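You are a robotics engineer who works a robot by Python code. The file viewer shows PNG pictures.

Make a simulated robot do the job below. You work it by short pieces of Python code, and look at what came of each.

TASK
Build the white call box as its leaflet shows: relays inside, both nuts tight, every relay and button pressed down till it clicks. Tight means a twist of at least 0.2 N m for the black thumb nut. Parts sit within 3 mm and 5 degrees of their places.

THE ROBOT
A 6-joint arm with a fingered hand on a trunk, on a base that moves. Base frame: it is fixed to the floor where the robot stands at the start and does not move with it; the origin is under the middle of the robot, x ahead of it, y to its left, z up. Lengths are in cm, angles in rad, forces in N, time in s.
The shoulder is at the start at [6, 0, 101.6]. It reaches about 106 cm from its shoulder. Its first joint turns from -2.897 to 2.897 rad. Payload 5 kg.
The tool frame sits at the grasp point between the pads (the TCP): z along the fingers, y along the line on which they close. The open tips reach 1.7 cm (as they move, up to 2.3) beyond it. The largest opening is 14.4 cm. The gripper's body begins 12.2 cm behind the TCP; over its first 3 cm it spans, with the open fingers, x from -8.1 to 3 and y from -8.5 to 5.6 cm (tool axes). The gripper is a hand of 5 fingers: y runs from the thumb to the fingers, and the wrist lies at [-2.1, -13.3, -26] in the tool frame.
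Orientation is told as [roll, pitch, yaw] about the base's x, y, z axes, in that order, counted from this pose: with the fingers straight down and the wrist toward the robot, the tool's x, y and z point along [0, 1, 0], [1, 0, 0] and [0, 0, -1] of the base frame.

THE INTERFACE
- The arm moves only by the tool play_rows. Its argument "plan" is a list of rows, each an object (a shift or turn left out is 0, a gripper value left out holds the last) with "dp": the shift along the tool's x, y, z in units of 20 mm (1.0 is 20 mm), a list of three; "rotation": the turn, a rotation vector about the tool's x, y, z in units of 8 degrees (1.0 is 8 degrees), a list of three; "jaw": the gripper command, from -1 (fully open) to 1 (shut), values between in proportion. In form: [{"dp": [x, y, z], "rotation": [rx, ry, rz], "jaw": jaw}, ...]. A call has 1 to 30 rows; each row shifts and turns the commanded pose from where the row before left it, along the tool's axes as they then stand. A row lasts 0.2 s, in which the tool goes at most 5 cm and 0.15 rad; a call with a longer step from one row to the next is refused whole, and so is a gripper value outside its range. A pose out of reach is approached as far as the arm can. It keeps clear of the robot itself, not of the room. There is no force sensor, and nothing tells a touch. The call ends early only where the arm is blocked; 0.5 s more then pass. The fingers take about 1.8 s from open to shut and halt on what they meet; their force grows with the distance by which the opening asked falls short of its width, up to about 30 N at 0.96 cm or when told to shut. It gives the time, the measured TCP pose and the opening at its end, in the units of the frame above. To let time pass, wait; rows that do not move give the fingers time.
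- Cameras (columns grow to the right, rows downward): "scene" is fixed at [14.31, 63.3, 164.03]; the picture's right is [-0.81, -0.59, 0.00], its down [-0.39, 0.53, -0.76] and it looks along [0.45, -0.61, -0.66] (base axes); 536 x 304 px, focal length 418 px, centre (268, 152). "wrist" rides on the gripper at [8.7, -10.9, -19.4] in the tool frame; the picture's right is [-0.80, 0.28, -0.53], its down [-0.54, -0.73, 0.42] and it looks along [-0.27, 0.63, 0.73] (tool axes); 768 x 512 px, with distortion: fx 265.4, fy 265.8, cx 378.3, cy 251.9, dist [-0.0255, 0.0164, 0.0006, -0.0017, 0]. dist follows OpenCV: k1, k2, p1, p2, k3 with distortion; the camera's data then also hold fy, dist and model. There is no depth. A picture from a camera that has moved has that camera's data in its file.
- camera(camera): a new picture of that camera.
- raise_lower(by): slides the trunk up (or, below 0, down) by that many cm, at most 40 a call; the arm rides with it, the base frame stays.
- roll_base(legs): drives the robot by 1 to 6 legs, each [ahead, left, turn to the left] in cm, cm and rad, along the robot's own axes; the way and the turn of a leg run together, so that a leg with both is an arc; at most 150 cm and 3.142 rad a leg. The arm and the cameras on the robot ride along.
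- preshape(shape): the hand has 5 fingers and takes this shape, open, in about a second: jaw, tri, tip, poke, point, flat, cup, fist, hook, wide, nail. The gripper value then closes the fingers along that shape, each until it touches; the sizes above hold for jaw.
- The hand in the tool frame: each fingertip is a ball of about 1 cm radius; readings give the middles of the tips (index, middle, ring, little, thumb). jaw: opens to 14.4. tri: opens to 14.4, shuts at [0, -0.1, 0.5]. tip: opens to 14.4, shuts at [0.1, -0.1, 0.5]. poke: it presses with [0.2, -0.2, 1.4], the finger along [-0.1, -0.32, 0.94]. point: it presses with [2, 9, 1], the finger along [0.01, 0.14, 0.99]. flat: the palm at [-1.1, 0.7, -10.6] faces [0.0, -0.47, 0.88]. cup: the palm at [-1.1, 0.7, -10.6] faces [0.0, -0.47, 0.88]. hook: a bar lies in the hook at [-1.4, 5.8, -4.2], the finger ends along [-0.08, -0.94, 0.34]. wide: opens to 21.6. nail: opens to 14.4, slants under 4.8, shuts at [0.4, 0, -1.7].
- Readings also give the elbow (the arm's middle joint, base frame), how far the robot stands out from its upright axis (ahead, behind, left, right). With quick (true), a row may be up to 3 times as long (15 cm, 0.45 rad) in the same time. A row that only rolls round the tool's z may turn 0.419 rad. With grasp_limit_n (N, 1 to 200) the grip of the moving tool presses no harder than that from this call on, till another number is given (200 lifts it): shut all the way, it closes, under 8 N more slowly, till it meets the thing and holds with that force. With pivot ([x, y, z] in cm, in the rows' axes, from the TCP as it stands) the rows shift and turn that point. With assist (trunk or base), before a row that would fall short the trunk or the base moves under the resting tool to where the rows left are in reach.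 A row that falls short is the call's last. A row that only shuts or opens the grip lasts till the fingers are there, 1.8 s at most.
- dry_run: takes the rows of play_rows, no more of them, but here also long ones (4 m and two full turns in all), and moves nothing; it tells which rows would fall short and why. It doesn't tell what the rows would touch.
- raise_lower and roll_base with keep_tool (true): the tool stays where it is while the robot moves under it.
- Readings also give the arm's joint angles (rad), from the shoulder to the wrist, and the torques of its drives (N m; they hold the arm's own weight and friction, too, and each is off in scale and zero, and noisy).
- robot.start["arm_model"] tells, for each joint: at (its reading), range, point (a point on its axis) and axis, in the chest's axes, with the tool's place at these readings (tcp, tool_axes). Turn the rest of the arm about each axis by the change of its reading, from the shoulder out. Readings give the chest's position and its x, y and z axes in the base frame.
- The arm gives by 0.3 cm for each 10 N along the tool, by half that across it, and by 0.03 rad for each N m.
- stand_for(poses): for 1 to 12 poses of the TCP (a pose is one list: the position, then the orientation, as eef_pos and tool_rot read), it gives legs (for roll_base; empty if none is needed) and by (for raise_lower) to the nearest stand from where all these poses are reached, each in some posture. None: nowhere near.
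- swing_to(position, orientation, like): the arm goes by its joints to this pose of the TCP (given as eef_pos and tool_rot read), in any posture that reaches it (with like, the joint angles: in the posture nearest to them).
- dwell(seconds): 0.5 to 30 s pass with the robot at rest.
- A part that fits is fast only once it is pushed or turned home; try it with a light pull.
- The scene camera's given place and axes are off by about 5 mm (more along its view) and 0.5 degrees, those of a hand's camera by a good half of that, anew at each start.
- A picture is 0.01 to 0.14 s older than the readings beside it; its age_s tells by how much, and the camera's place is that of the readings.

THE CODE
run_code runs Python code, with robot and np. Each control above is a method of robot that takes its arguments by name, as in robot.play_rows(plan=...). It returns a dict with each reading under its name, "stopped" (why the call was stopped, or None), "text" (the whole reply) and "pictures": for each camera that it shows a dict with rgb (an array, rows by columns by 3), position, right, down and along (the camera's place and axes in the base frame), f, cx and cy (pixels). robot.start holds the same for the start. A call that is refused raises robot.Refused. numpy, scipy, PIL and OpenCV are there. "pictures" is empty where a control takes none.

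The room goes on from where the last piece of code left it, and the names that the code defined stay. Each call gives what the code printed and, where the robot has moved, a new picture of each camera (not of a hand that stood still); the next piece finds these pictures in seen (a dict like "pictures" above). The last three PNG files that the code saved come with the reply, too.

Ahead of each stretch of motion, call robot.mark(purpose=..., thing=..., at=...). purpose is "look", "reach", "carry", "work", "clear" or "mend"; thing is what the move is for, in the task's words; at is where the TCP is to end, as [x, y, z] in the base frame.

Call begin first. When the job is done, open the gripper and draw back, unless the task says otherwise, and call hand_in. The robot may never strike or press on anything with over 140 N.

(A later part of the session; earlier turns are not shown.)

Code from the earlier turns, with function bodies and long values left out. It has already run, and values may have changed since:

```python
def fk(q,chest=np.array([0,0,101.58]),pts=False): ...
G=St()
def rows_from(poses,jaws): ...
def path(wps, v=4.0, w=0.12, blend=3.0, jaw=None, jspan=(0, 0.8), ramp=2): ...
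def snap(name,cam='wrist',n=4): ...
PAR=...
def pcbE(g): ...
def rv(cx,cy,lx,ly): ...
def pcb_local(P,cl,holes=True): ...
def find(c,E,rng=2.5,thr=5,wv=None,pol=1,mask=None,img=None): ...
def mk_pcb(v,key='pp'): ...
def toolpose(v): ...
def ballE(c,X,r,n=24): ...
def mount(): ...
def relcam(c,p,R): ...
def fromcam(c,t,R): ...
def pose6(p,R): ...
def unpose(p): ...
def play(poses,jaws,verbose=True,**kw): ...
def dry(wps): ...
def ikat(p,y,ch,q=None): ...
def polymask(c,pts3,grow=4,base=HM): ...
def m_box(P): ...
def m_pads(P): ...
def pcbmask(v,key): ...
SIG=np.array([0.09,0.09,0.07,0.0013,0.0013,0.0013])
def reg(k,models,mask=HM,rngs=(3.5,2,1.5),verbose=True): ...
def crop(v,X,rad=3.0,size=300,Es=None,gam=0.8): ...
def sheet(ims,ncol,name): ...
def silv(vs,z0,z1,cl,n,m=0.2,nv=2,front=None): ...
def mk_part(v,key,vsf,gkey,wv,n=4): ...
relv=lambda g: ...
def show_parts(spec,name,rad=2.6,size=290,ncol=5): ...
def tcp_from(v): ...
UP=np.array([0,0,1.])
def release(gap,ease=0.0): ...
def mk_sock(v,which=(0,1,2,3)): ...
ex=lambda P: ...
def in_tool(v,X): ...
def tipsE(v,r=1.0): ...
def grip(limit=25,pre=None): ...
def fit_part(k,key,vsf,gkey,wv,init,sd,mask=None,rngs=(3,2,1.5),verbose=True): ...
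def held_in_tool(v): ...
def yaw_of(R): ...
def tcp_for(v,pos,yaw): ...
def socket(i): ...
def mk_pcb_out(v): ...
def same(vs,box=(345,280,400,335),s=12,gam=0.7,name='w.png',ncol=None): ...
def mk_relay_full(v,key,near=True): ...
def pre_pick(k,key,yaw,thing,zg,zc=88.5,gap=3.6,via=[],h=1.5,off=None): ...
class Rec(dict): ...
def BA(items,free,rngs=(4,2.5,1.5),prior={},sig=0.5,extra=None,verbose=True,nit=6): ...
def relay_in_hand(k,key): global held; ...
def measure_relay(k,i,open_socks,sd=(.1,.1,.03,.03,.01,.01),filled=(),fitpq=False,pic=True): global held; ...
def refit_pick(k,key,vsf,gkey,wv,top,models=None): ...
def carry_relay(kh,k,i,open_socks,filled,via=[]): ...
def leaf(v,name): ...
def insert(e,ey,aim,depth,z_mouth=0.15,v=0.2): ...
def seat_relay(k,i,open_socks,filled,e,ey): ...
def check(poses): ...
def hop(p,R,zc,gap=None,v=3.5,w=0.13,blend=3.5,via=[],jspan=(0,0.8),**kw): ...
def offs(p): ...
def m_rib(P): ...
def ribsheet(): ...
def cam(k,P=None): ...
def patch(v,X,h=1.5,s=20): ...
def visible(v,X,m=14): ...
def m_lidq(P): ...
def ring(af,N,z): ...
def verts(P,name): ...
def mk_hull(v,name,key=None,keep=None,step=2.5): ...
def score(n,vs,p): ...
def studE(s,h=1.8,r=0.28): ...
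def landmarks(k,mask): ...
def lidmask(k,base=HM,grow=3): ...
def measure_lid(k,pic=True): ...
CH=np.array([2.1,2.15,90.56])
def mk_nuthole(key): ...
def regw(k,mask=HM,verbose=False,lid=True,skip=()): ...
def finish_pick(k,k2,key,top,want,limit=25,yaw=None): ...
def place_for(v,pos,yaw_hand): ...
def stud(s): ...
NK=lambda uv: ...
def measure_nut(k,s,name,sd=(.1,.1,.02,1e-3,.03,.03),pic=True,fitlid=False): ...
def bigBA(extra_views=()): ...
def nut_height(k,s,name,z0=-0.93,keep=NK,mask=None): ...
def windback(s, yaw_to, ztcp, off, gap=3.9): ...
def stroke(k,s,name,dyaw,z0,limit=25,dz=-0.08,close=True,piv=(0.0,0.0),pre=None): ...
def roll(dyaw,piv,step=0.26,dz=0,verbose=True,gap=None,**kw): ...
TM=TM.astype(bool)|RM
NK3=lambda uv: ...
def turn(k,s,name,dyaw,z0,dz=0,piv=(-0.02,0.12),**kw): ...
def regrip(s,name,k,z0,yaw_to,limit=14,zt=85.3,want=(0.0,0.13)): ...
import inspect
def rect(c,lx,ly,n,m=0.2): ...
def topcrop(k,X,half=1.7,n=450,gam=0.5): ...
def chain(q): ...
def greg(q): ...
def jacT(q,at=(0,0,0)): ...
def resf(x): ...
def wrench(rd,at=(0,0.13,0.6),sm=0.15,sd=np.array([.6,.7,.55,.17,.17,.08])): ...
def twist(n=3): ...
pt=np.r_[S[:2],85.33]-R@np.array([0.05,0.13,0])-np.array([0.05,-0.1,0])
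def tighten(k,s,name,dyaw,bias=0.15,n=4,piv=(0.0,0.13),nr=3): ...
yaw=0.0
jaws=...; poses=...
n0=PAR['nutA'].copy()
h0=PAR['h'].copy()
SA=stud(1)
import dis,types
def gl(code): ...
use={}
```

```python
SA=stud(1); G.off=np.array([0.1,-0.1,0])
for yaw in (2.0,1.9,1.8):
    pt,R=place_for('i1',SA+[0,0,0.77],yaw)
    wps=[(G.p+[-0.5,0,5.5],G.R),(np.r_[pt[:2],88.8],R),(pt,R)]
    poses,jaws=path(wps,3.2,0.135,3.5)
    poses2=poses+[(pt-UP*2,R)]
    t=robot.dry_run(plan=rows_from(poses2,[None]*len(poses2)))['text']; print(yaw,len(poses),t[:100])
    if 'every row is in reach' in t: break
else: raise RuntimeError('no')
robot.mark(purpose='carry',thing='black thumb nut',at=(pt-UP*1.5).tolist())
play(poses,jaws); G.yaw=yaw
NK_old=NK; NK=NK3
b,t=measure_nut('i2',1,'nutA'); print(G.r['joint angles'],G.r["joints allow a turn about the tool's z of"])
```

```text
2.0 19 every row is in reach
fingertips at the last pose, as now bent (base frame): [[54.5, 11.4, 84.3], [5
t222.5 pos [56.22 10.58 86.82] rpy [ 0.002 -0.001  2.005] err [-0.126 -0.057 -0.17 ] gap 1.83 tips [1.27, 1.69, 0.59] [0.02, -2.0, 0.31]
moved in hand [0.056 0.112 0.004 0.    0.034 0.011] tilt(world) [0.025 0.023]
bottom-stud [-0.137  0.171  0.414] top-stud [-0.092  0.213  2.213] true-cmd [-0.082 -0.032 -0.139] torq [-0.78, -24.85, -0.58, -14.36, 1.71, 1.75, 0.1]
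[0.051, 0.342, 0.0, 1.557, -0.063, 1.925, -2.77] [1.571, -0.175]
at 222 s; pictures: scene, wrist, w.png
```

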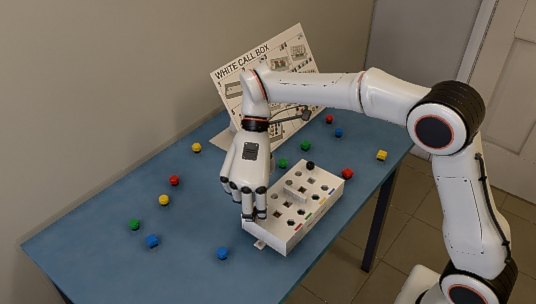

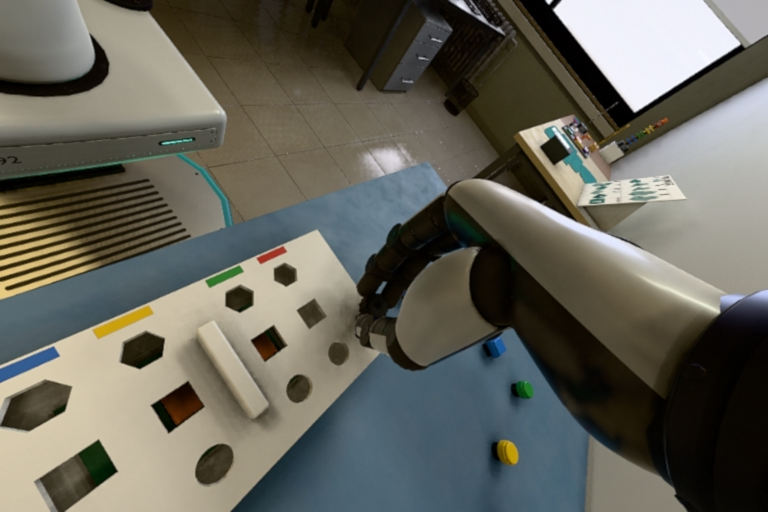

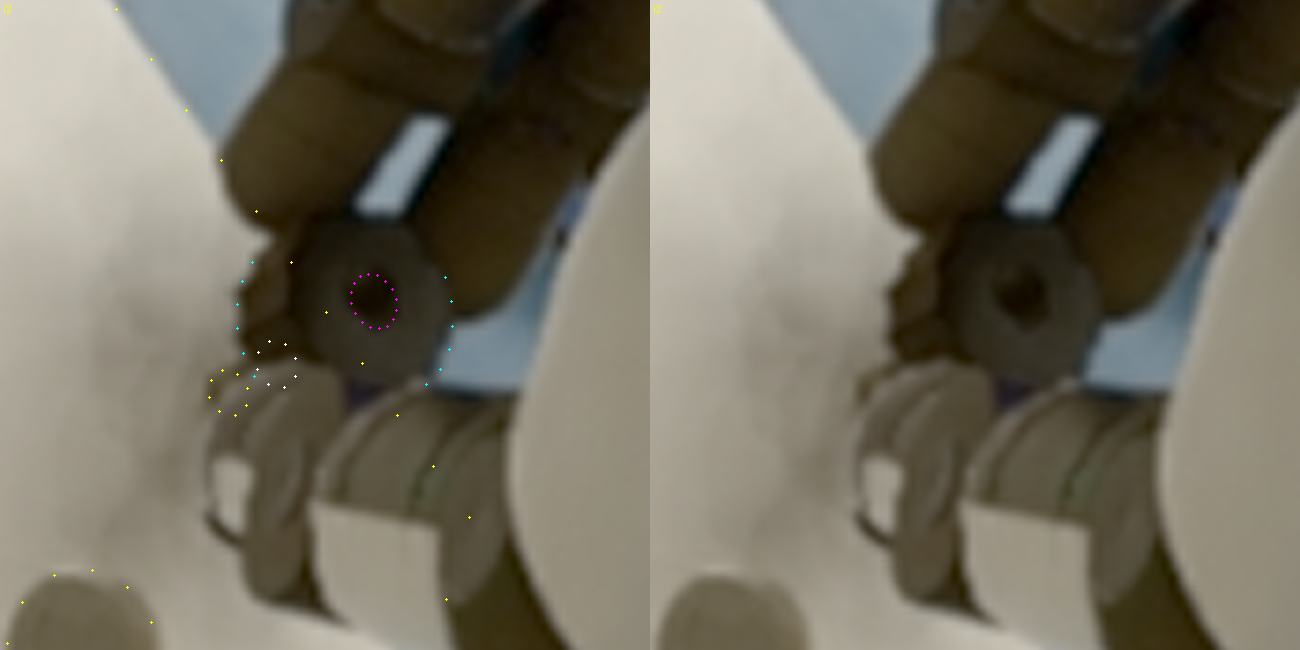

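```python
print(G.r['fingertips'])
lat=np.array([0.16,-0.12,0]); p1=G.p+lat-UP*0.2
ps=[(p1,G.R)]+[(p1-UP*0.2*(j+1),G.R) for j in range(4)]
play(ps,[None]*len(ps))
b,t=measure_nut('i3',1,'nutA'); print(G.r['fingertips'],wrench(G.r)[0])
```

```text
[[1.27, 1.69, 0.59], [-1.17, 1.69, 0.43], [-3.53, -0.56, -9.3], [-5.19, -0.81, -9.97], [0.02, -2.0, 0.31]]
t223.8 pos [56.47 10.3  86.38] rpy [ 0.003 -0.003  2.004] err [-0.036 -0.217  0.39 ] gap 1.78 tips [1.31, 1.5, 0.51] [-0.02, -1.9, 0.31]
moved in hand [0.125 0.138 0.005 0.    0.035 0.006] tilt(world) [0.028 0.017]
bottom-stud [ 0.236  0.004 -0.099] top-stud [0.286 0.034 1.7  ] true-cmd [ 0.062 -0.109  0.347] torq [-0.22, -20.52, -0.31, -10.76, 0.88, 0.51, -0.1]
[[1.31, 1.5, 0.51], [-1.33, 1.63, 0.39], [-3.53, -0.56, -9.3], [-5.19, -0.81, -9.97], [-0.02, -1.9, 0.31]] [ 0.306  0.744 10.913  0.002 -0.021  0.029]
at 224 s; pictures: scene, wrist, w.png
```

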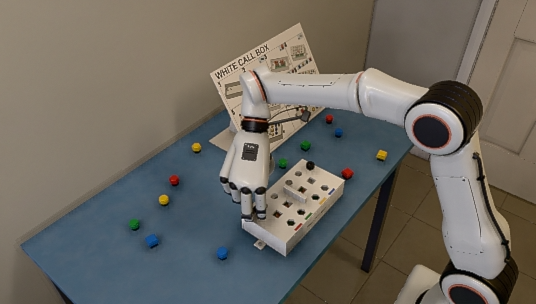

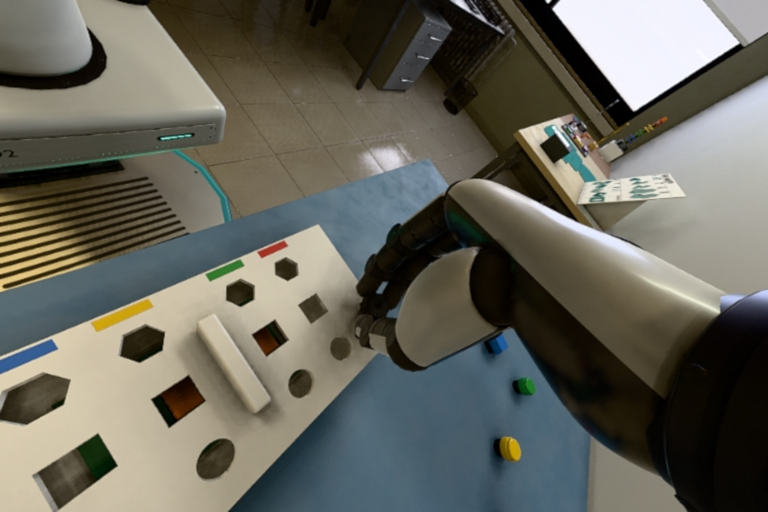

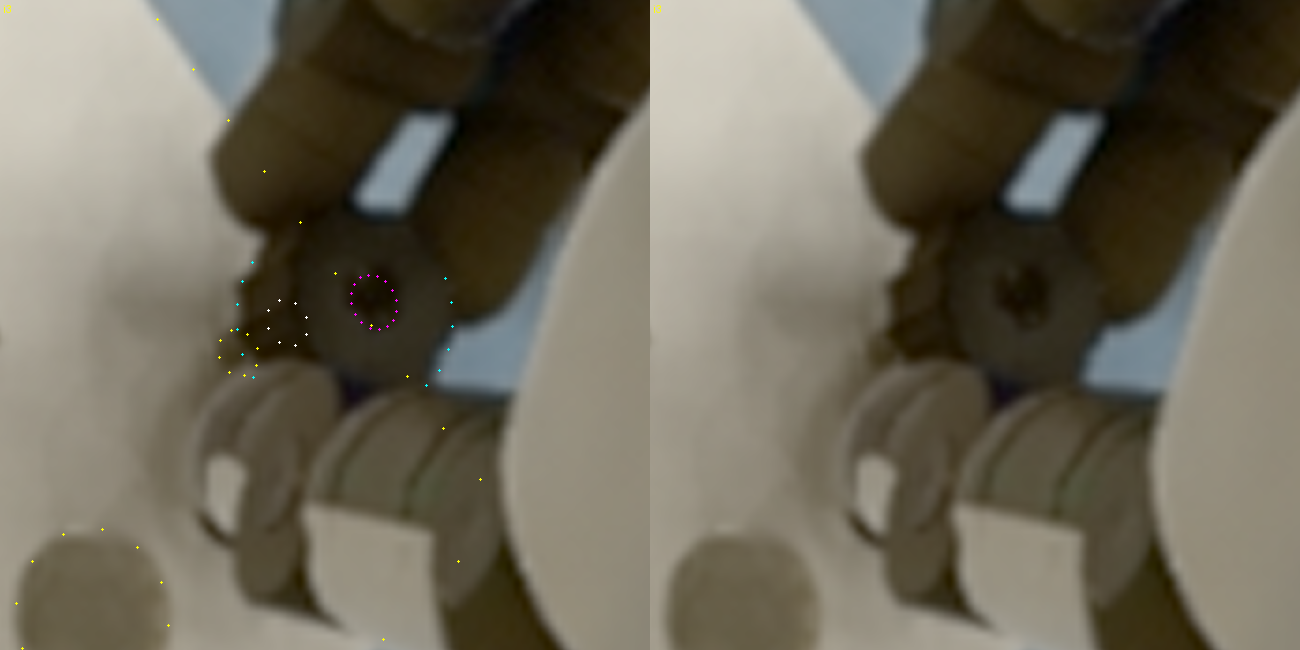

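```python
lat=np.array([-0.25,0.08,0]); p1=G.p+UP*0.25
ps=[(p1+lat*0.3,G.R),(p1+lat*0.7,G.R),(p1+lat,G.R)]
play(ps,[None]*len(ps))
b,t=measure_nut('i4',1,'nutA'); print(G.r['fingertips'],wrench(G.r)[0])
```

```text
t224.9 pos [56.18 10.41 86.05] rpy [ 0.006 -0.001  2.005] err [-0.076 -0.187 -0.19 ] gap 1.66 tips [1.24, 1.62, 0.51] [-0.05, -1.99, 0.45]
moved in hand [ 0.085  0.136  0.005 -0.    -0.009  0.01 ] tilt(world) [-0.012  0.006]
bottom-stud [-0.056  0.111 -0.359] top-stud [-0.077  0.122  1.441] true-cmd [ 0.055 -0.076 -0.163] torq [-0.62, -25.59, -0.61, -14.42, 1.9, 1.95, -0.01]
[[1.24, 1.62, 0.51], [-1.31, 1.66, 0.51], [-3.53, -0.56, -9.3], [-5.19, -0.81, -9.97], [-0.05, -1.99, 0.45]] [ 0.757  0.957 -0.502  0.022  0.004 -0.105]
at 225 s; pictures: scene, wrist, w.png
```

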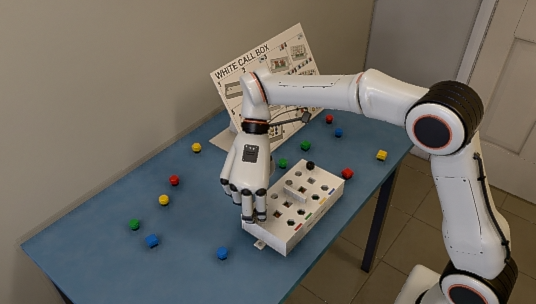

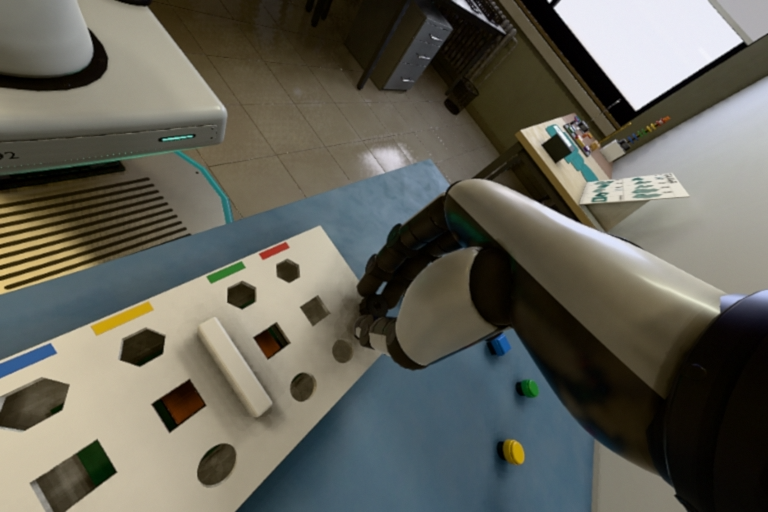

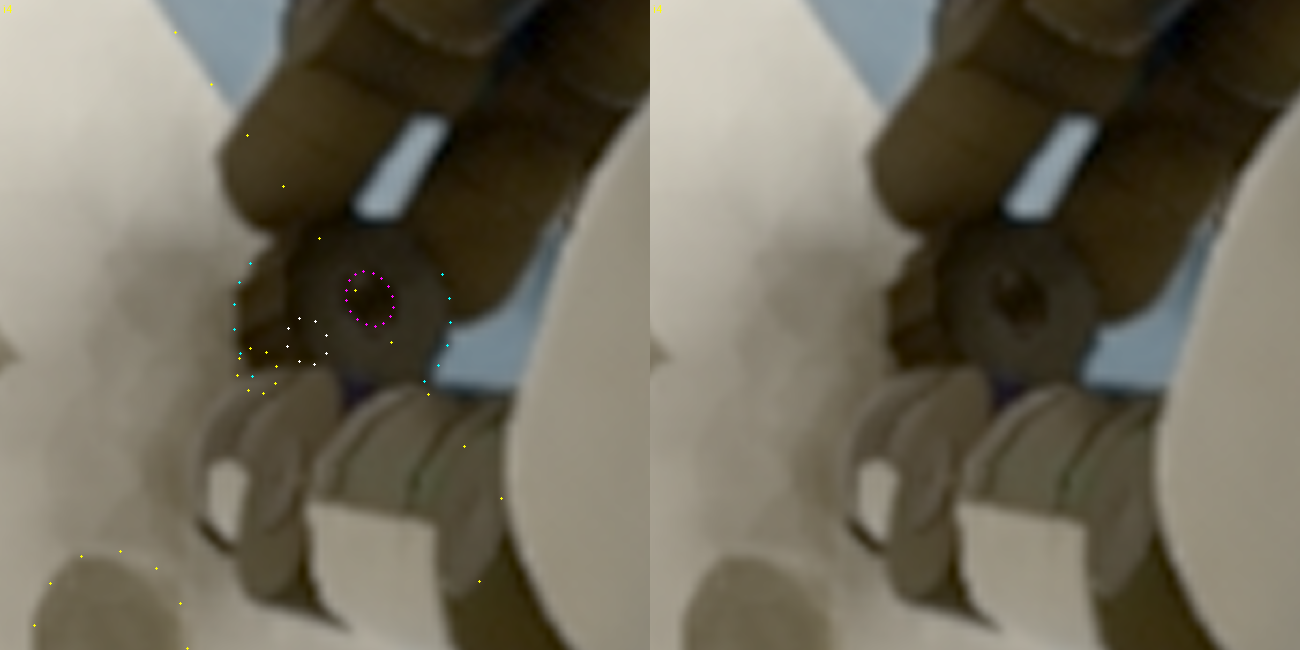

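```python
p1=G.p+np.array([0.04,0,0])
ps=[(p1-UP*0.21*(j+1),G.R) for j in range(4)]
play(ps,[None]*len(ps))
snap('i5'); regw('i5',TM); z=nut_height('i5',1,'nutA',-0.9,NK3); print(tcp_from('i5')[0],tcp_from('i5')[0]-G.p,wrench(G.r)[0])
for tot in (-5.2,-5.6,-6.0,-6.28):
    n=int(np.ceil(abs(tot)/0.3)); rows=[{'rotation':[0,0,float(-tot/n/np.radians(8))]}]*n
    print(tot,robot.dry_run(plan=rows)['text'][:260].replace('\n',' '))
q=np.array(G.r['joint angles'])
for y in np.arange(2.0,-4.6,-0.5):
    q,e=ikat(G.p,y,CH,q); _,_,pts=fk(q,np.array(CH),True); print(round(y,1),np.round(q,2),round(e,2),'elbow',np.round(pts[3]),'wrist',np.round(pts[5]))
```

```text
t226.2 pos [56.12 10.4  85.42] rpy [ 0.004 -0.001  2.005] err [-0.176 -0.197  0.02 ] gap 1.77 tips [1.12, 1.56, 0.58] [-0.05, -1.99, 0.45]
i5 nut bottom vs stud top -0.891 (gap to lid 0.439) lat [ 0.01  -0.001] top in tool [-0.089  0.109  0.13 ]
[56.339 10.495 85.414] [ 0.044 -0.102  0.014] [-0.204  2.419  5.782  0.067  0.015  0.074]
-5.2 every row is in reach fingertips at the last pose, as now bent (base frame): [[54.7, 9.3, 84.8], [54.8, 11.7, 84.9], [57.1, 13.9, 94.6], [57.4, 15.6, 95.3], [58.3, 10.3, 84.9]]
-5.6 every row is in reach fingertips at the last pose, as now bent (base frame): [[54.4, 10.0, 84.8], [55.4, 12.2, 84.9], [58.4, 13.3, 94.6], [59.3, 14.8, 95.3], [58.1, 9.6, 84.9]]
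-6.0 would fall short: row 20 (row 20: joint 6 at its end (1 is at the shoulder); short by 0.1 cm and 0.209 rad; another posture of the arm reaches the last pose; with assist the robot looks for a place from which the rows are in reach) fingertips at the last pose,
-6.28 would fall short: row 20, 21 (row 20: joint 6 at its end (1 is at the shoulder); short by 0.2 cm and 0.175 rad; another posture of the arm reaches the last pose; with assist the robot looks for a place from which the rows are in reach) fingertips at the last p
2.0 [ 0.05  0.36  0.    1.58 -0.04  1.88 -2.76] 0.0 elbow [ 24.   1. 122.] wrist [ 64.  -1. 111.]
1.5 [ 0.1   0.19  0.    1.8   0.25  1.49 -2.29] 0.0 elbow [ 19.   1. 125.] wrist [ 57.  -3. 111.]
1.0 [ 0.09  0.01  0.    2.01  0.44  1.09 -1.78] 0.0 elbow [ 12.   2. 126.] wrist [ 51.  -2. 111.]
0.5 [-0.   -0.14  0.    2.17  0.36  0.69 -1.05] 0.0 elbow [  7.   2. 126.] wrist [ 46.   2. 111.]
0.0 [-0.18 -0.2   0.    2.23 -0.37  0.56  0.2 ] 0.0 elbow [  5.   2. 126.] wrist [ 43.   8. 111.]
-0.5 [-0.35 -0.13  0.    2.16 -0.94  0.91  1.04] 0.0 elbow [  7.   2. 126.] wrist [ 44.  15. 111.]
-1.0 [-0.44  0.02  0.    2.   -1.1   1.34  1.38] 0.0 elbow [ 12.   4. 126.] wrist [ 47.  21. 111.]
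-1.5 [-0.45  0.2   0.    1.79 -1.14  1.74  1.58] 0.0 elbow [ 18.   7. 124.] wrist [ 53.  24. 111.]
-2.0 [-0.39  0.37  0.    1.57 -1.15  2.1   1.72] 0.0 elbow [ 23.   8. 122.] wrist [ 60.  24. 111.]
-2.5 [-0.3   0.49  0.    1.39 -1.12  2.4   1.89] 0.0 elbow [ 27.   8. 120.] wrist [ 66.  20. 111.]
-3.0 [-0.2   0.55  0.    1.3  -0.97  2.53  2.2 ] 0.0 elbow [ 29.   7. 119.] wrist [ 69.  15. 111.]
-3.5 [-0.09  0.53  0.    1.33 -0.62  2.39  2.69] 0.0 elbow [ 29.   4. 119.] wrist [ 70.   8. 111.]
-4.0 [ 0.04  0.51  0.    1.36 -0.36  2.3   3.  ] 4.26 elbow [ 29.   1. 119.] wrist [ 69.  -1. 111.]
-4.5 [ 0.27  0.43  0.    1.57 -0.06  2.19  3.  ] 14.32 elbow [ 26.  -3. 121.] wrist [ 63. -13. 108.]
at 226 s; pictures: scene, wrist
```

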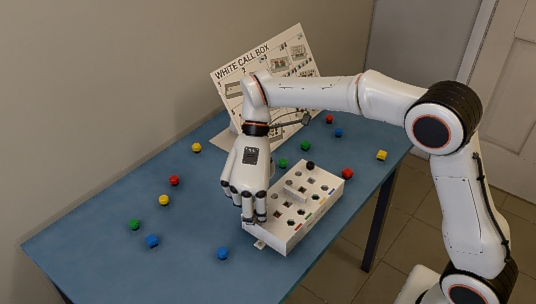

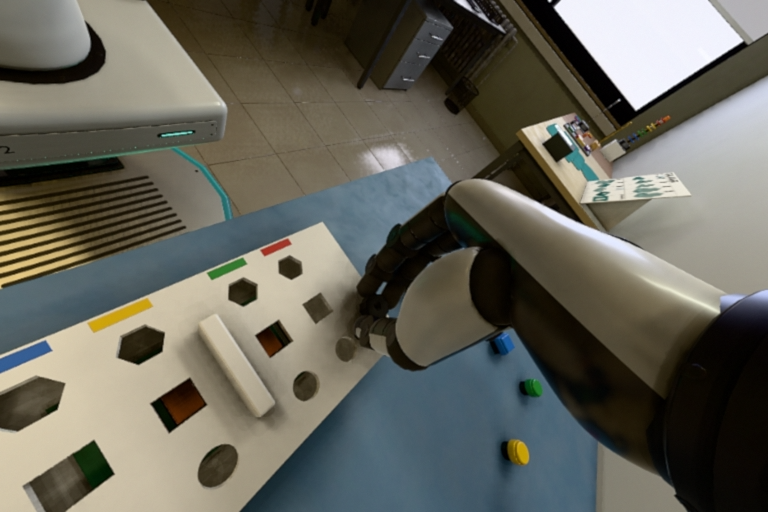

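```python
robot.mark(purpose='work',thing='black thumb nut',at=[56.3,10.6,85.3])
z,bad=turn('i6',1,'nutA',-5.6,-0.98,piv=(-0.03,0.12),grasp_limit_n=15)
print(z,bad,wrench(G.r)[0])
sheet([crop('i6',SA,3.5,450,gam=0.55)],1,'w.png')
```

```text
i6 nut bottom vs stud top -0.976 (gap to lid 0.354) lat [0.005 0.001] top in tool [-0.068  0.137  0.102]
  yaw -3.60 meas 2.684 gap 1.8 tips [[1.37, 1.52, 0.5], [-1.39, 1.67, 0.38], [-0.02, -1.97, 0.36]] true-cmd [ 0.096 -0.126 -0.099] [-0.54, -27.57, -0.18, -12.03, 1.69, 2.6, 0.08]
-0.9760420287488927 False [-0.231  4.299  1.147 -0.032 -0.092  0.109]
at 231 s; pictures: scene, wrist, w.png
```

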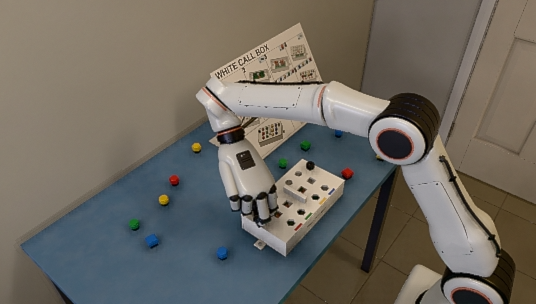

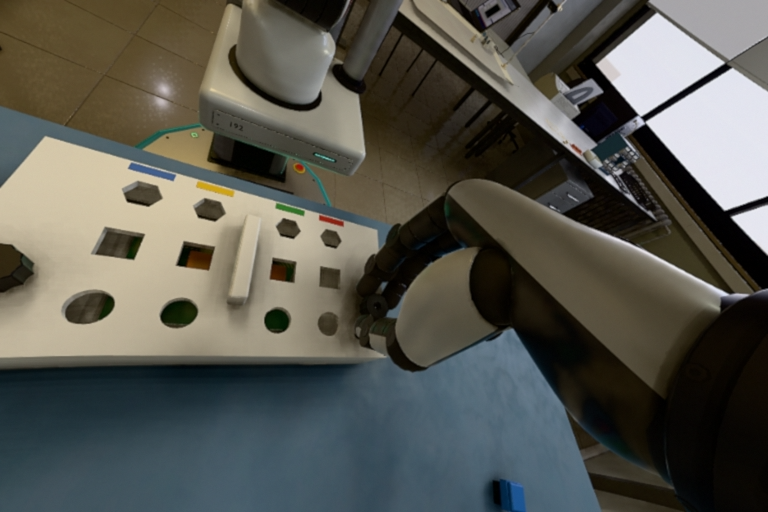

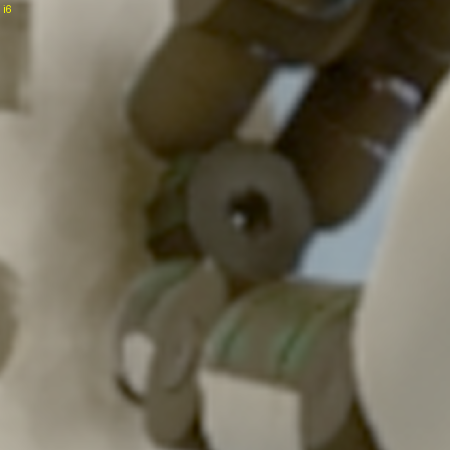

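```python
z=-0.976
for j in (7,8):
    robot.mark(purpose='work',thing='black thumb nut',at=[56.3,10.6,85.3])
    z=regrip(1,'nutA','i%dr'%j,z,2.1,limit=15,zt=85.42)
    z,bad=turn('i%d'%j,1,'nutA',-5.7,z-0.09,piv=(-0.02,0.12))
    print(z,bad,wrench(G.r)[0])
    if bad: break
sheet([crop('i%d'%j,SA,3.5,450,gam=0.55)],1,'w.png')
```

```text
i7r nut bottom vs stud top -0.985 (gap to lid 0.345) lat [0.011 0.001] top in tool [-0.037  0.082  0.234]
  tcp [56.382 10.543 85.422] corr [ 0.056 -0.023  0.   ] [-1.21, -25.22, -0.06, -14.77, 1.72, 1.78, 0.08]
t239.2 pos [56.37 10.41 85.32] rpy [0.004 0.    2.104] err [ 0.054 -0.174 -0.08 ] gap 1.53 tips [1.2, 1.59, 0.58] [0.02, -2.02, 0.45]
i7 nut bottom vs stud top -1.098 (gap to lid 0.232) lat [0.006 0.004] top in tool [0.016 0.125 0.149]
  yaw -3.60 meas 2.684 gap 1.63 tips [[1.23, 1.63, 0.49], [-1.33, 1.55, 0.49], [0.09, -2.01, 0.42]] true-cmd [ 0.119 -0.031 -0.175] [-0.53, -28.32, -0.31, -14.23, 1.73, 1.94, -0.18]
-1.0979212309826352 False [-2.46   0.254 -0.391 -0.032 -0.069 -0.017]
i8r nut bottom vs stud top -1.070 (gap to lid 0.260) lat [ 0.001 -0.002] top in tool [0.005 0.16  0.284]
  tcp [56.447 10.494 85.389] corr [-0.019  0.023  0.   ] [-1.25, -25.27, -0.21, -14.93, 1.73, 1.73, 0.03]
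t252.3 pos [56.35 10.41 85.39] rpy [0.001 0.003 2.104] err [ 0.029 -0.162 -0.01 ] gap 1.34 tips [1.23, 1.5, 0.58] [0.03, -2.0, 0.39]
i8 nut bottom vs stud top -1.232 (gap to lid 0.098) lat [-0.021 -0.01 ] top in tool [0.024 0.139 0.251]
  yaw -3.60 meas 2.681 gap 1.55 tips [[1.26, 1.61, 0.52], [-1.31, 1.58, 0.58], [0.03, -2.0, 0.39]] true-cmd [ 0.106 -0.029 -0.208] [-1.33, -28.97, -0.06, -14.68, 1.84, 2.35, -0.14]
-1.2319504495660851 False [-2.572  1.152 -2.176 -0.012 -0.008 -0.072]
at 257 s; pictures: scene, wrist, w.png
```

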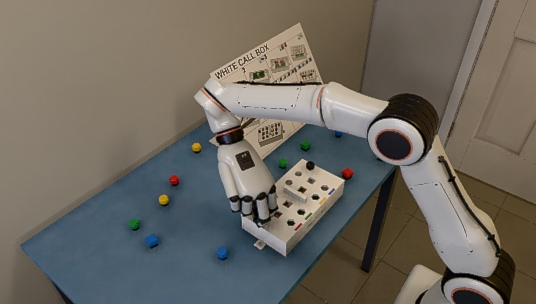

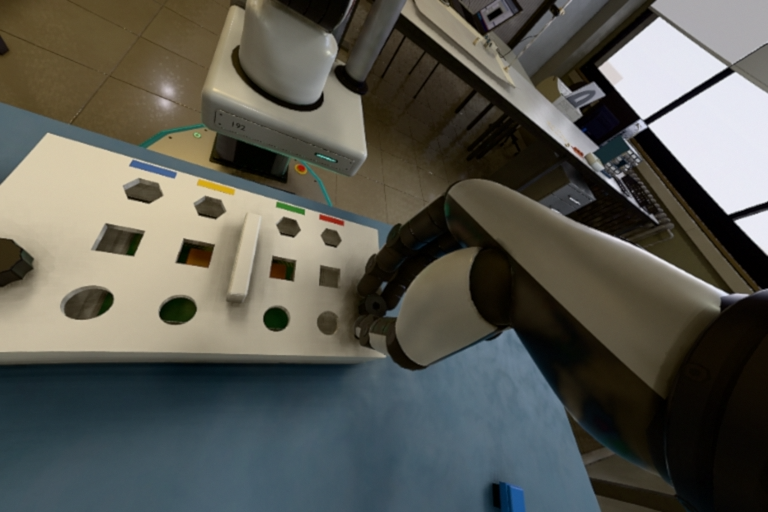

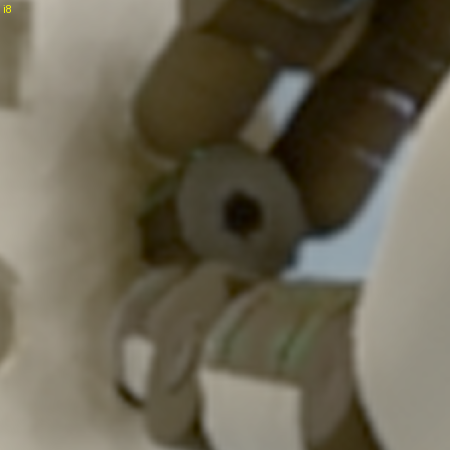

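```python
robot.mark(purpose='work',thing='black thumb nut',at=[56.3,10.6,85.3])
z=regrip(1,'nutA','i9r',-1.17,2.1,limit=15,zt=85.37)
z,bad=turn('i9',1,'nutA',-5.7,z-0.09,piv=(-0.02,0.12))
print(z,bad,wrench(G.r)[0])
if not bad:
    z=regrip(1,'nutA','i10r',-1.26,2.1,limit=30,zt=85.33)
    print(G.r['fingertips'])
sheet([crop('i9',SA,3.5,450,gam=0.55),topcrop('i9r',SA+[0,0,-1.17+1.8]),topcrop('i10r',SA+[0,0,-1.26+1.8])],3,'w.png')
```

```text
i9r nut bottom vs stud top -1.162 (gap to lid 0.168) lat [-0.005  0.003] top in tool [0.042 0.138 0.289]
  tcp [56.463 10.537 85.303] corr [-0.04  -0.014  0.   ] [-0.25, -25.31, 0.16, -14.85, 1.69, 1.8, -0.02]
t265.1 pos [56.42 10.47 85.21] rpy [ 0.001 -0.001  2.104] err [ 0.095 -0.09  -0.19 ] gap 1.66 tips [1.28, 1.51, 0.61] [0.0, -2.07, 0.4]
i9 nut bottom vs stud top -1.256 (gap to lid 0.074) lat [-0.01  -0.005] top in tool [0.074 0.127 0.271]
  yaw -3.60 meas 2.683 gap 1.28 tips [[1.44, 1.49, 0.63], [-1.3, 1.5, 0.58], [0.02, -2.03, 0.45]] true-cmd [ 0.122  0.039 -0.212] [0.0, -28.39, 0.01, -13.0, 0.73, 1.98, 0.18]
-1.25612093782226 False [ 1.68   1.833 -0.336  0.026  0.011  0.026]
i10r nut bottom vs stud top -1.269 (gap to lid 0.061) lat [-0.003  0.001] top in tool [0.008 0.154 0.262]
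  tcp [56.444 10.503 85.168] corr [-0.019  0.017  0.102] [-0.67, -26.3, 0.5, -14.7, 1.64, 1.72, 0.03]
t278.5 pos [56.26 10.38 85.31] rpy [ 0.002 -0.005  2.105] err [-0.051 -0.185 -0.122] gap 1.75 tips [1.37, 1.49, 0.6] [0.04, -2.38, 0.3]
[[1.37, 1.49, 0.6], [-1.14, 1.87, 0.53], [-3.48, -1.0, -7.85], [-5.15, -1.14, -8.7], [0.04, -2.38, 0.3]]
at 279 s; pictures: scene, wrist, w.png
```

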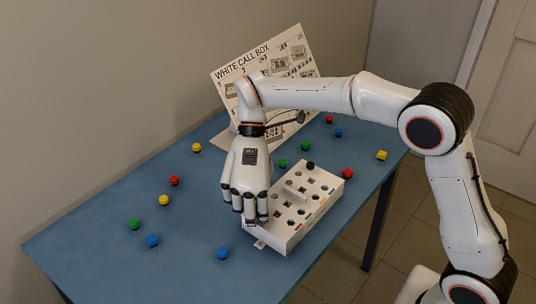

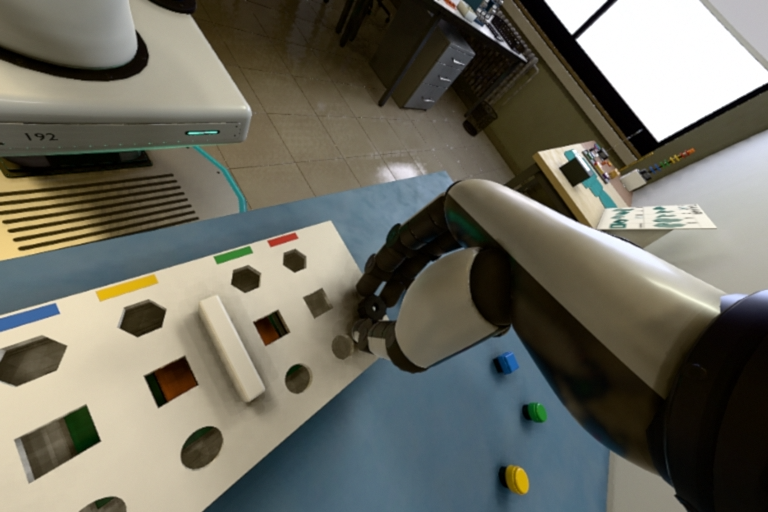

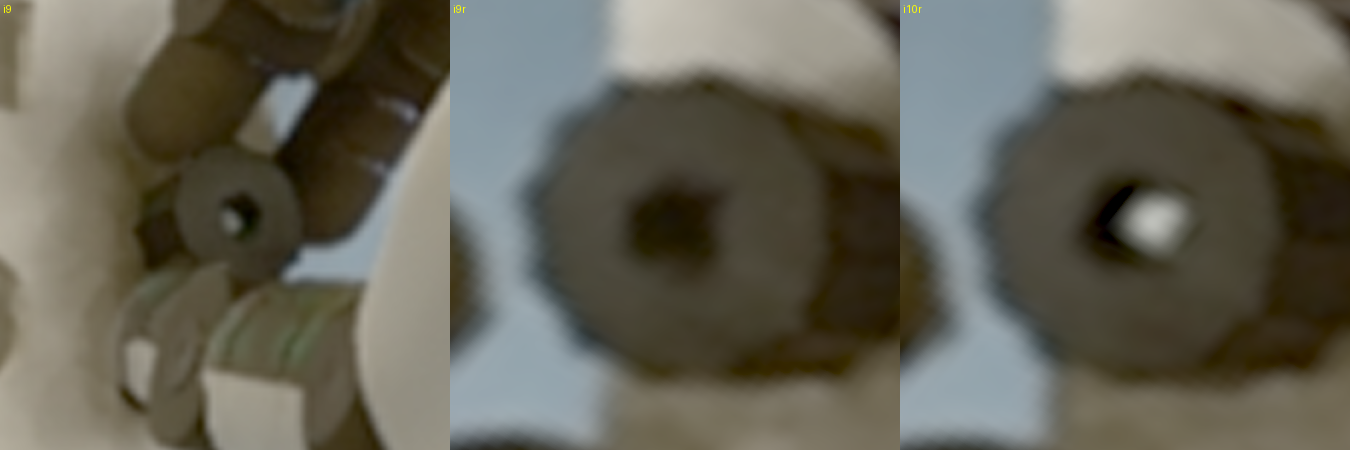

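```python
robot.mark(purpose='work',thing='black thumb nut',at=[56.3,10.6,85.3])
z=-1.27
for j,dy in enumerate([-1.6,-0.55,-0.55,-0.55,-0.55,-0.55,-0.55]):
    z,bad=turn('i11_%d'%j,1,'nutA',dy,-1.3,piv=(-0.02,0.12))
    ft=np.array(G.r['fingertips']); lag=(G.r['tool_rot'][2]-G.yaw+np.pi)%(2*np.pi)-np.pi
    print(wrench(G.r)[0],'lag',round(lag,3))
    if bad or ft[4,0]<-0.2 or ft[0,1]<1.3 or lag>0.011: break
sheet([crop('i11_%d'%j,SA,3.5,450,gam=0.55)],1,'w.png')
```

```text
i11_0 nut bottom vs stud top -1.300 (gap to lid 0.030) lat [ 0.    -0.005] top in tool [-0.052  0.211  0.29 ]
  yaw 0.50 meas 0.498 gap 1.56 tips [[1.26, 1.47, 0.49], [-1.24, 1.68, 0.47], [-0.08, -1.9, 0.26]] true-cmd [ 0.001 -0.068 -0.268] [0.27, -17.92, -0.74, -18.13, 0.97, -1.29, -0.06]
[-0.436 -1.19  -2.822 -0.013 -0.013 -0.058] lag -0.002
i11_1 nut bottom vs stud top -1.268 (gap to lid 0.062) lat [-0.004 -0.005] top in tool [-0.008  0.211  0.279]
  yaw -0.05 meas -0.049 gap 1.51 tips [[1.26, 1.47, 0.49], [-1.2, 1.74, 0.47], [0.06, -1.82, 0.3]] true-cmd [-0.001 -0.061 -0.247] [0.52, -15.67, -0.44, -18.8, -0.8, -1.85, -0.12]
[-1.711 -1.369 -2.811  0.046 -0.022 -0.018] lag 0.001
i11_2 nut bottom vs stud top -1.251 (gap to lid 0.079) lat [-0.003 -0.002] top in tool [0.013 0.175 0.287]
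  yaw -0.60 meas -0.599 gap 1.48 tips [[1.46, 1.42, 0.39], [-1.2, 1.59, 0.53], [-0.01, -1.91, 0.31]] true-cmd [ 0.026 -0.045 -0.223] [1.04, -16.8, -0.1, -16.95, -1.95, -0.67, 0.02]
[-1.612  0.235 -1.323  0.031  0.001  0.116] lag 0.001
i11_3 nut bottom vs stud top -1.207 (gap to lid 0.123) lat [ 0.003 -0.002] top in tool [-0.072  0.145  0.29 ]
  yaw -1.15 meas -1.151 gap 1.49 tips [[1.31, 1.45, 0.51], [-1.42, 1.6, 0.52], [-0.1, -1.92, 0.28]] true-cmd [ 0.136 -0.002 -0.175] [0.62, -19.82, 0.07, -14.58, -1.92, 0.61, -0.17]
[-4.112 -0.558 -1.533  0.034 -0.026  0.087] lag -0.001
i11_4 nut bottom vs stud top -1.295 (gap to lid 0.035) lat [-0. -0.] top in tool [-0.103  0.172  0.302]
  yaw -1.70 meas -1.700 gap 1.49 tips [[1.31, 1.45, 0.51], [-1.42, 1.6, 0.52], [-0.21, -1.94, 0.25]] true-cmd [ 0.182 -0.003 -0.251] [-1.32, -24.05, -0.31, -13.31, -0.76, 1.63, -0.32]
[-7.193 -0.974 -2.684  0.009 -0.018  0.066] lag 0.0
at 286 s; pictures: scene, wrist, w.png
```

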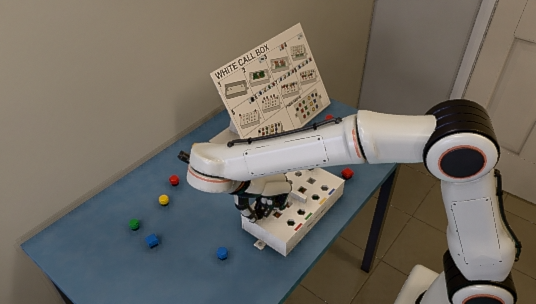

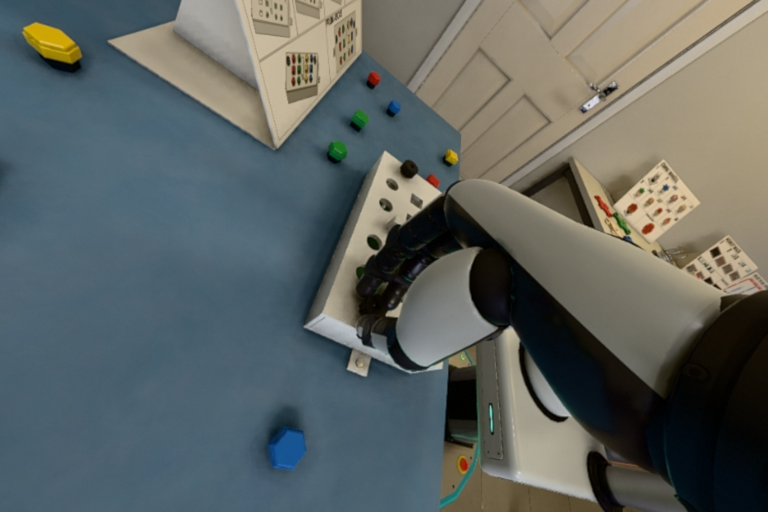

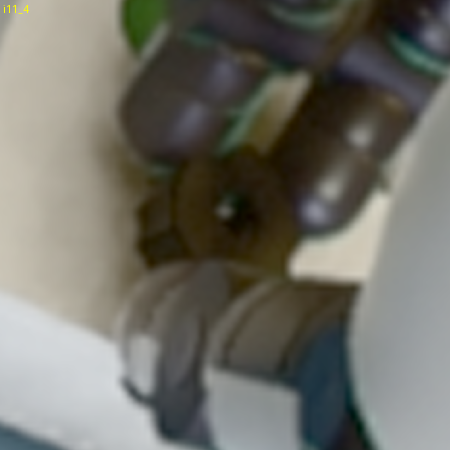

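```python
def twist(n=3):
    rds=[G.r]+[robot.dwell(seconds=0.5) for i in range(n-1)]; G.r=rds[-1]
    for r in rds:
        w=wrench(r)[0]; print('  F',np.round(w[:3],1),'Mz %.2f'%w[5],'lag %.3f'%((r['tool_rot'][2]-G.yaw+np.pi)%(2*np.pi)-np.pi),np.array(r['fingertips'])[[0,1,4]].tolist())
    return w
z,bad=turn('i12',1,'nutA',-0.5,-1.32,piv=(-0.02,0.12)); twist(2)
sheet([crop('i12',SA,3.5,450,gam=0.55),topcrop('i11_4',SA+[0,0,0.48]),topcrop('i12',SA+[0,0,0.48])],3,'w.png')
```

```text
i12 nut bottom vs stud top -1.345 (gap to lid -0.015) lat [ 0.002 -0.008] top in tool [-0.196  0.175  0.344]
  yaw -2.20 meas -2.196 gap 1.48 tips [[1.37, 1.27, 0.44], [-1.47, 1.7, 0.52], [-0.47, -1.82, 0.35]] true-cmd [ 0.272 -0.11  -0.259] [-3.19, -28.36, -0.18, -12.87, 0.82, 2.66, -0.32]
  F [-10.2   0.2  -4.4] Mz 0.17 lag 0.004 [[1.37, 1.27, 0.44], [-1.47, 1.7, 0.52], [-0.47, -1.82, 0.35]]
  F [-9.9 -0.1 -3.6] Mz 0.15 lag 0.006 [[1.37, 1.27, 0.44], [-1.31, 1.71, 0.47], [-0.48, -1.8, 0.3]]
at 287 s; pictures: scene, wrist, w.png
```

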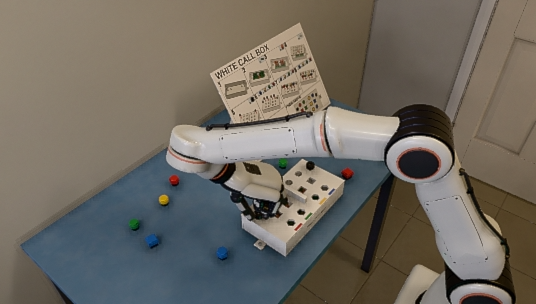

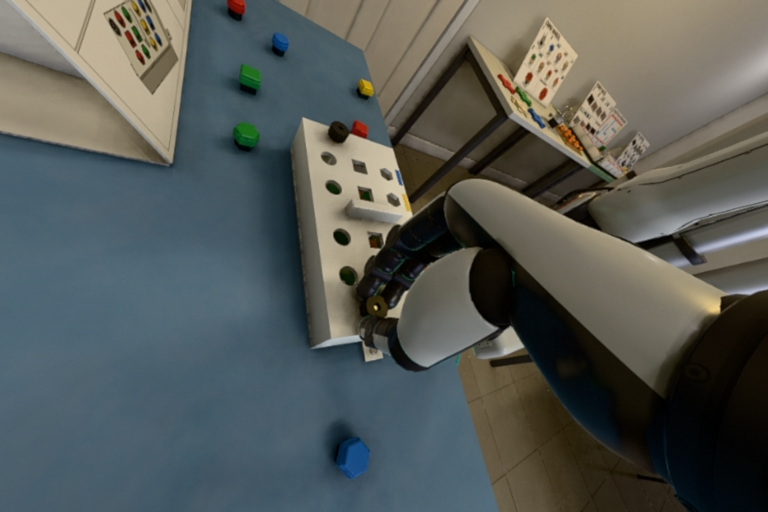

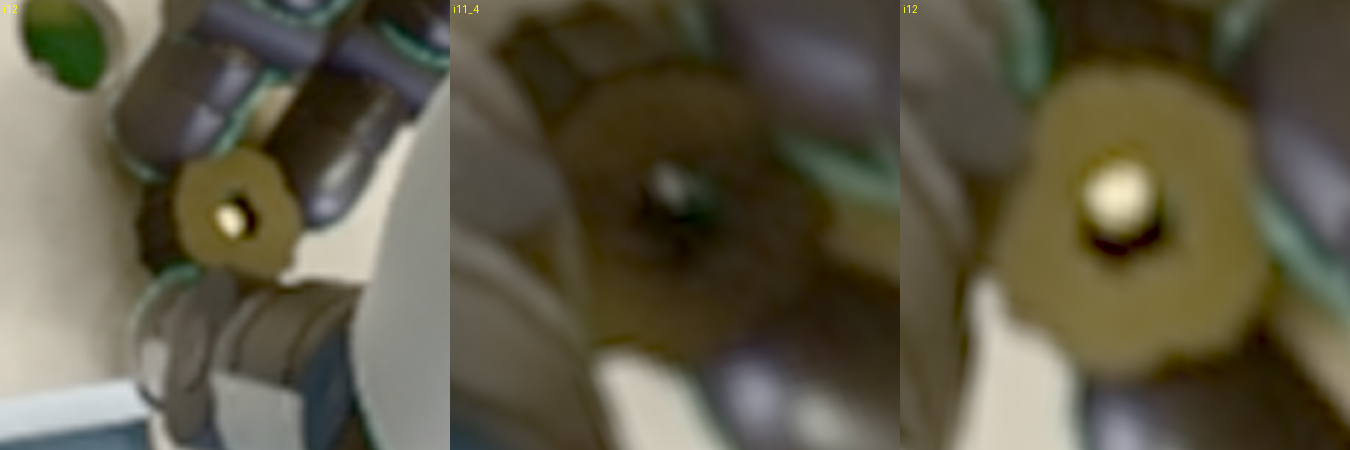

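```python
z,bad=turn('i13',1,'nutA',-0.35,-1.33,piv=(-0.1,0.12)); twist(2)
sheet([crop('i13',SA,3.5,450,gam=0.55),topcrop('i12',SA+[0,0,0.48]),topcrop('i13',SA+[0,0,0.48])],3,'w.png')
```

```text
i13 nut bottom vs stud top -1.339 (gap to lid -0.009) lat [-0.    -0.005] top in tool [-0.188  0.094  0.362]
  yaw -2.55 meas -2.541 gap 1.44 tips [[1.37, 1.27, 0.44], [-1.31, 1.71, 0.47], [-0.5, -1.92, 0.27]] true-cmd [ 0.191 -0.181 -0.235] [-2.74, -28.33, -0.59, -13.97, 1.21, 2.66, -0.09]
  F [-7.8  0.2 -2.9] Mz 0.40 lag 0.009 [[1.37, 1.27, 0.44], [-1.31, 1.71, 0.47], [-0.5, -1.92, 0.27]]
  F [-7.4 -0.1 -1.5] Mz 0.43 lag 0.009 [[1.37, 1.27, 0.44], [-1.23, 1.68, 0.52], [-0.5, -1.92, 0.27]]
at 289 s; pictures: scene, wrist, w.png
```

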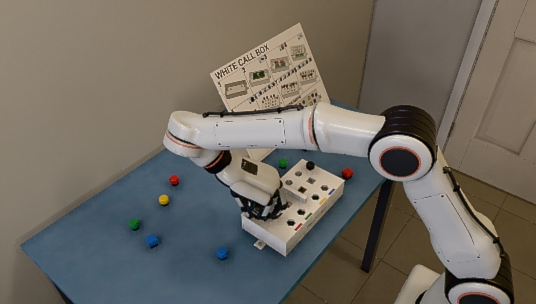

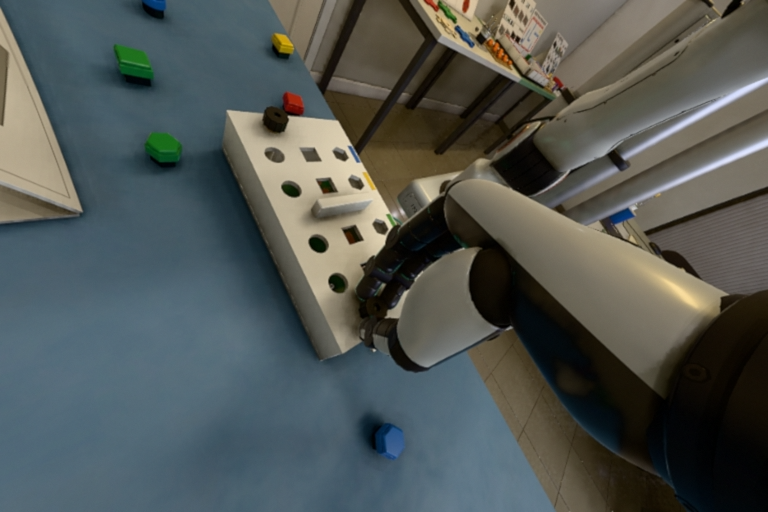

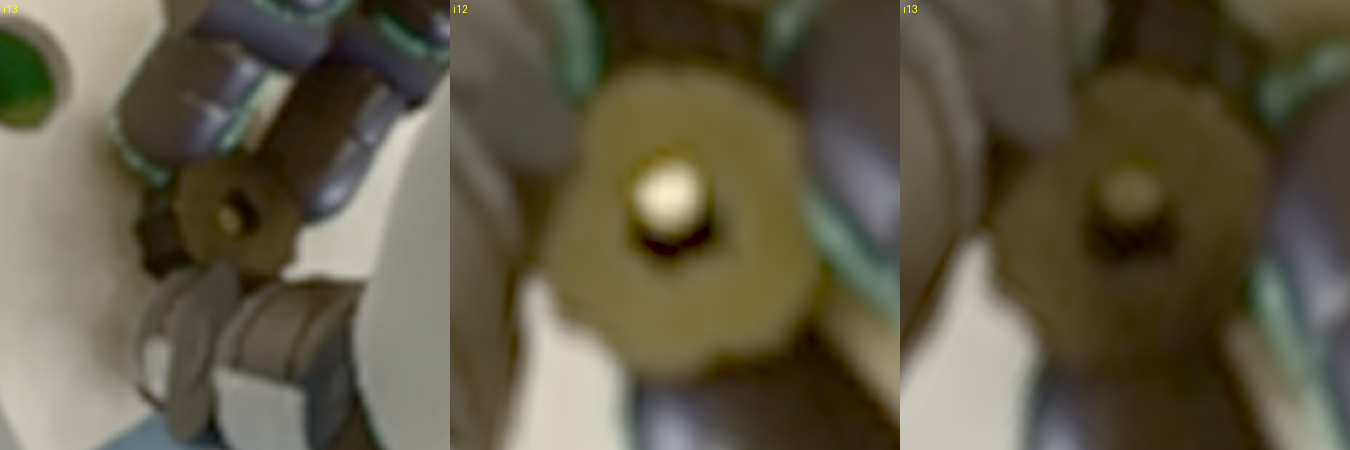

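```python
robot.mark(purpose='clear',thing='black thumb nut',at=[56.3,10.6,89])
release(3.9)
snap('i14'); regw('i14',TM); nut_height('i14',1,'nutA',-1.33,None)
G.off=np.array([0.0,0.0,0])
pre_pick('j0','yel_r',-0.5,'yellow round button',80.27,zc=88.3,gap=4.0,h=1.6); G.yaw=-0.5
regw('j0',TM,verbose=True)
print(tcp_from('j0')[0],in_tool('j0',PAR['yel_r'][:3]+[0,0,2.35]))
print(PAR['lg'],{k:PAR[k] for k in PAR if k in('bg','sh','shape')},[k for k in PAR if not k.startswith('v_')])
sheet([crop('j0',PAR['yel_r'][:3]+[0,0,1.3],3.5,650,[mk_hull('j0','yel_r')(PAR)[0]],gam=0.6),crop('i14',SA,3.5,650,gam=0.6)],2,'w.png')
```

```text
i14 nut bottom vs stud top -1.341 (gap to lid -0.011) lat [-0.003 -0.02 ] top in tool [0.136 0.099 0.479]
t295.4 pos [82.77 18.26 81.44] rpy [-0.003  0.006 -0.497] err [ 0.069 -0.078 -0.43 ] gap 3.84 tips [1.24, 2.87, 0.65] [0.02, -3.07, 0.53]
j0/m_lidq n0 0.00 | j0/grn_r n26 0.14 | j0/blu_s n75 0.27 | j0/grn_h n26 0.19
v_j0 [-0.1209  0.0427 -0.0055 -0.0009  0.0021 -0.0014] sd [0.024 0.031 0.022 0.001 0.001 0.001]
[82.693 18.393 81.296] [0.001 0.037 1.078]
[26.44 14.06  3.2   7.5   4.3   1.98 11.2   3.    0.6  -6.49  2.77  0.63] {'bg': array([26.364, 13.967,  0.471])} ['lp', 'lg', 'bp', 'bg', 'pp', 'pg', 'MC', 'pg2', 'pp_a4', 'pp_a5', 'pp_b1', 'bq', 'pp_b2', 'pp_b3', 'pp_b4', 'rg', 'r0', 'r1', 'r2', 'r3', 'pq', 'sg', 'pp_b5', 'h', 'rf', 'rg0', 'h0', 's3', 's2', 's1', 'rib', 's0', 'q0', 'q1', 'q2', 'q3', 'lq', 'g_r', 'g_s', 'g_h', 'g_n', 'red_r', 'grn_r', 'yel_r', 'blu_r', 'red_s', 'grn_s', 'yel_s', 'blu_s', 'red_h', 'grn_h', 'yel_h', 'blu_h', 'nutA', 'nutB', 'nh', 'nz']
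at 295 s; pictures: scene, wrist, w.png
```

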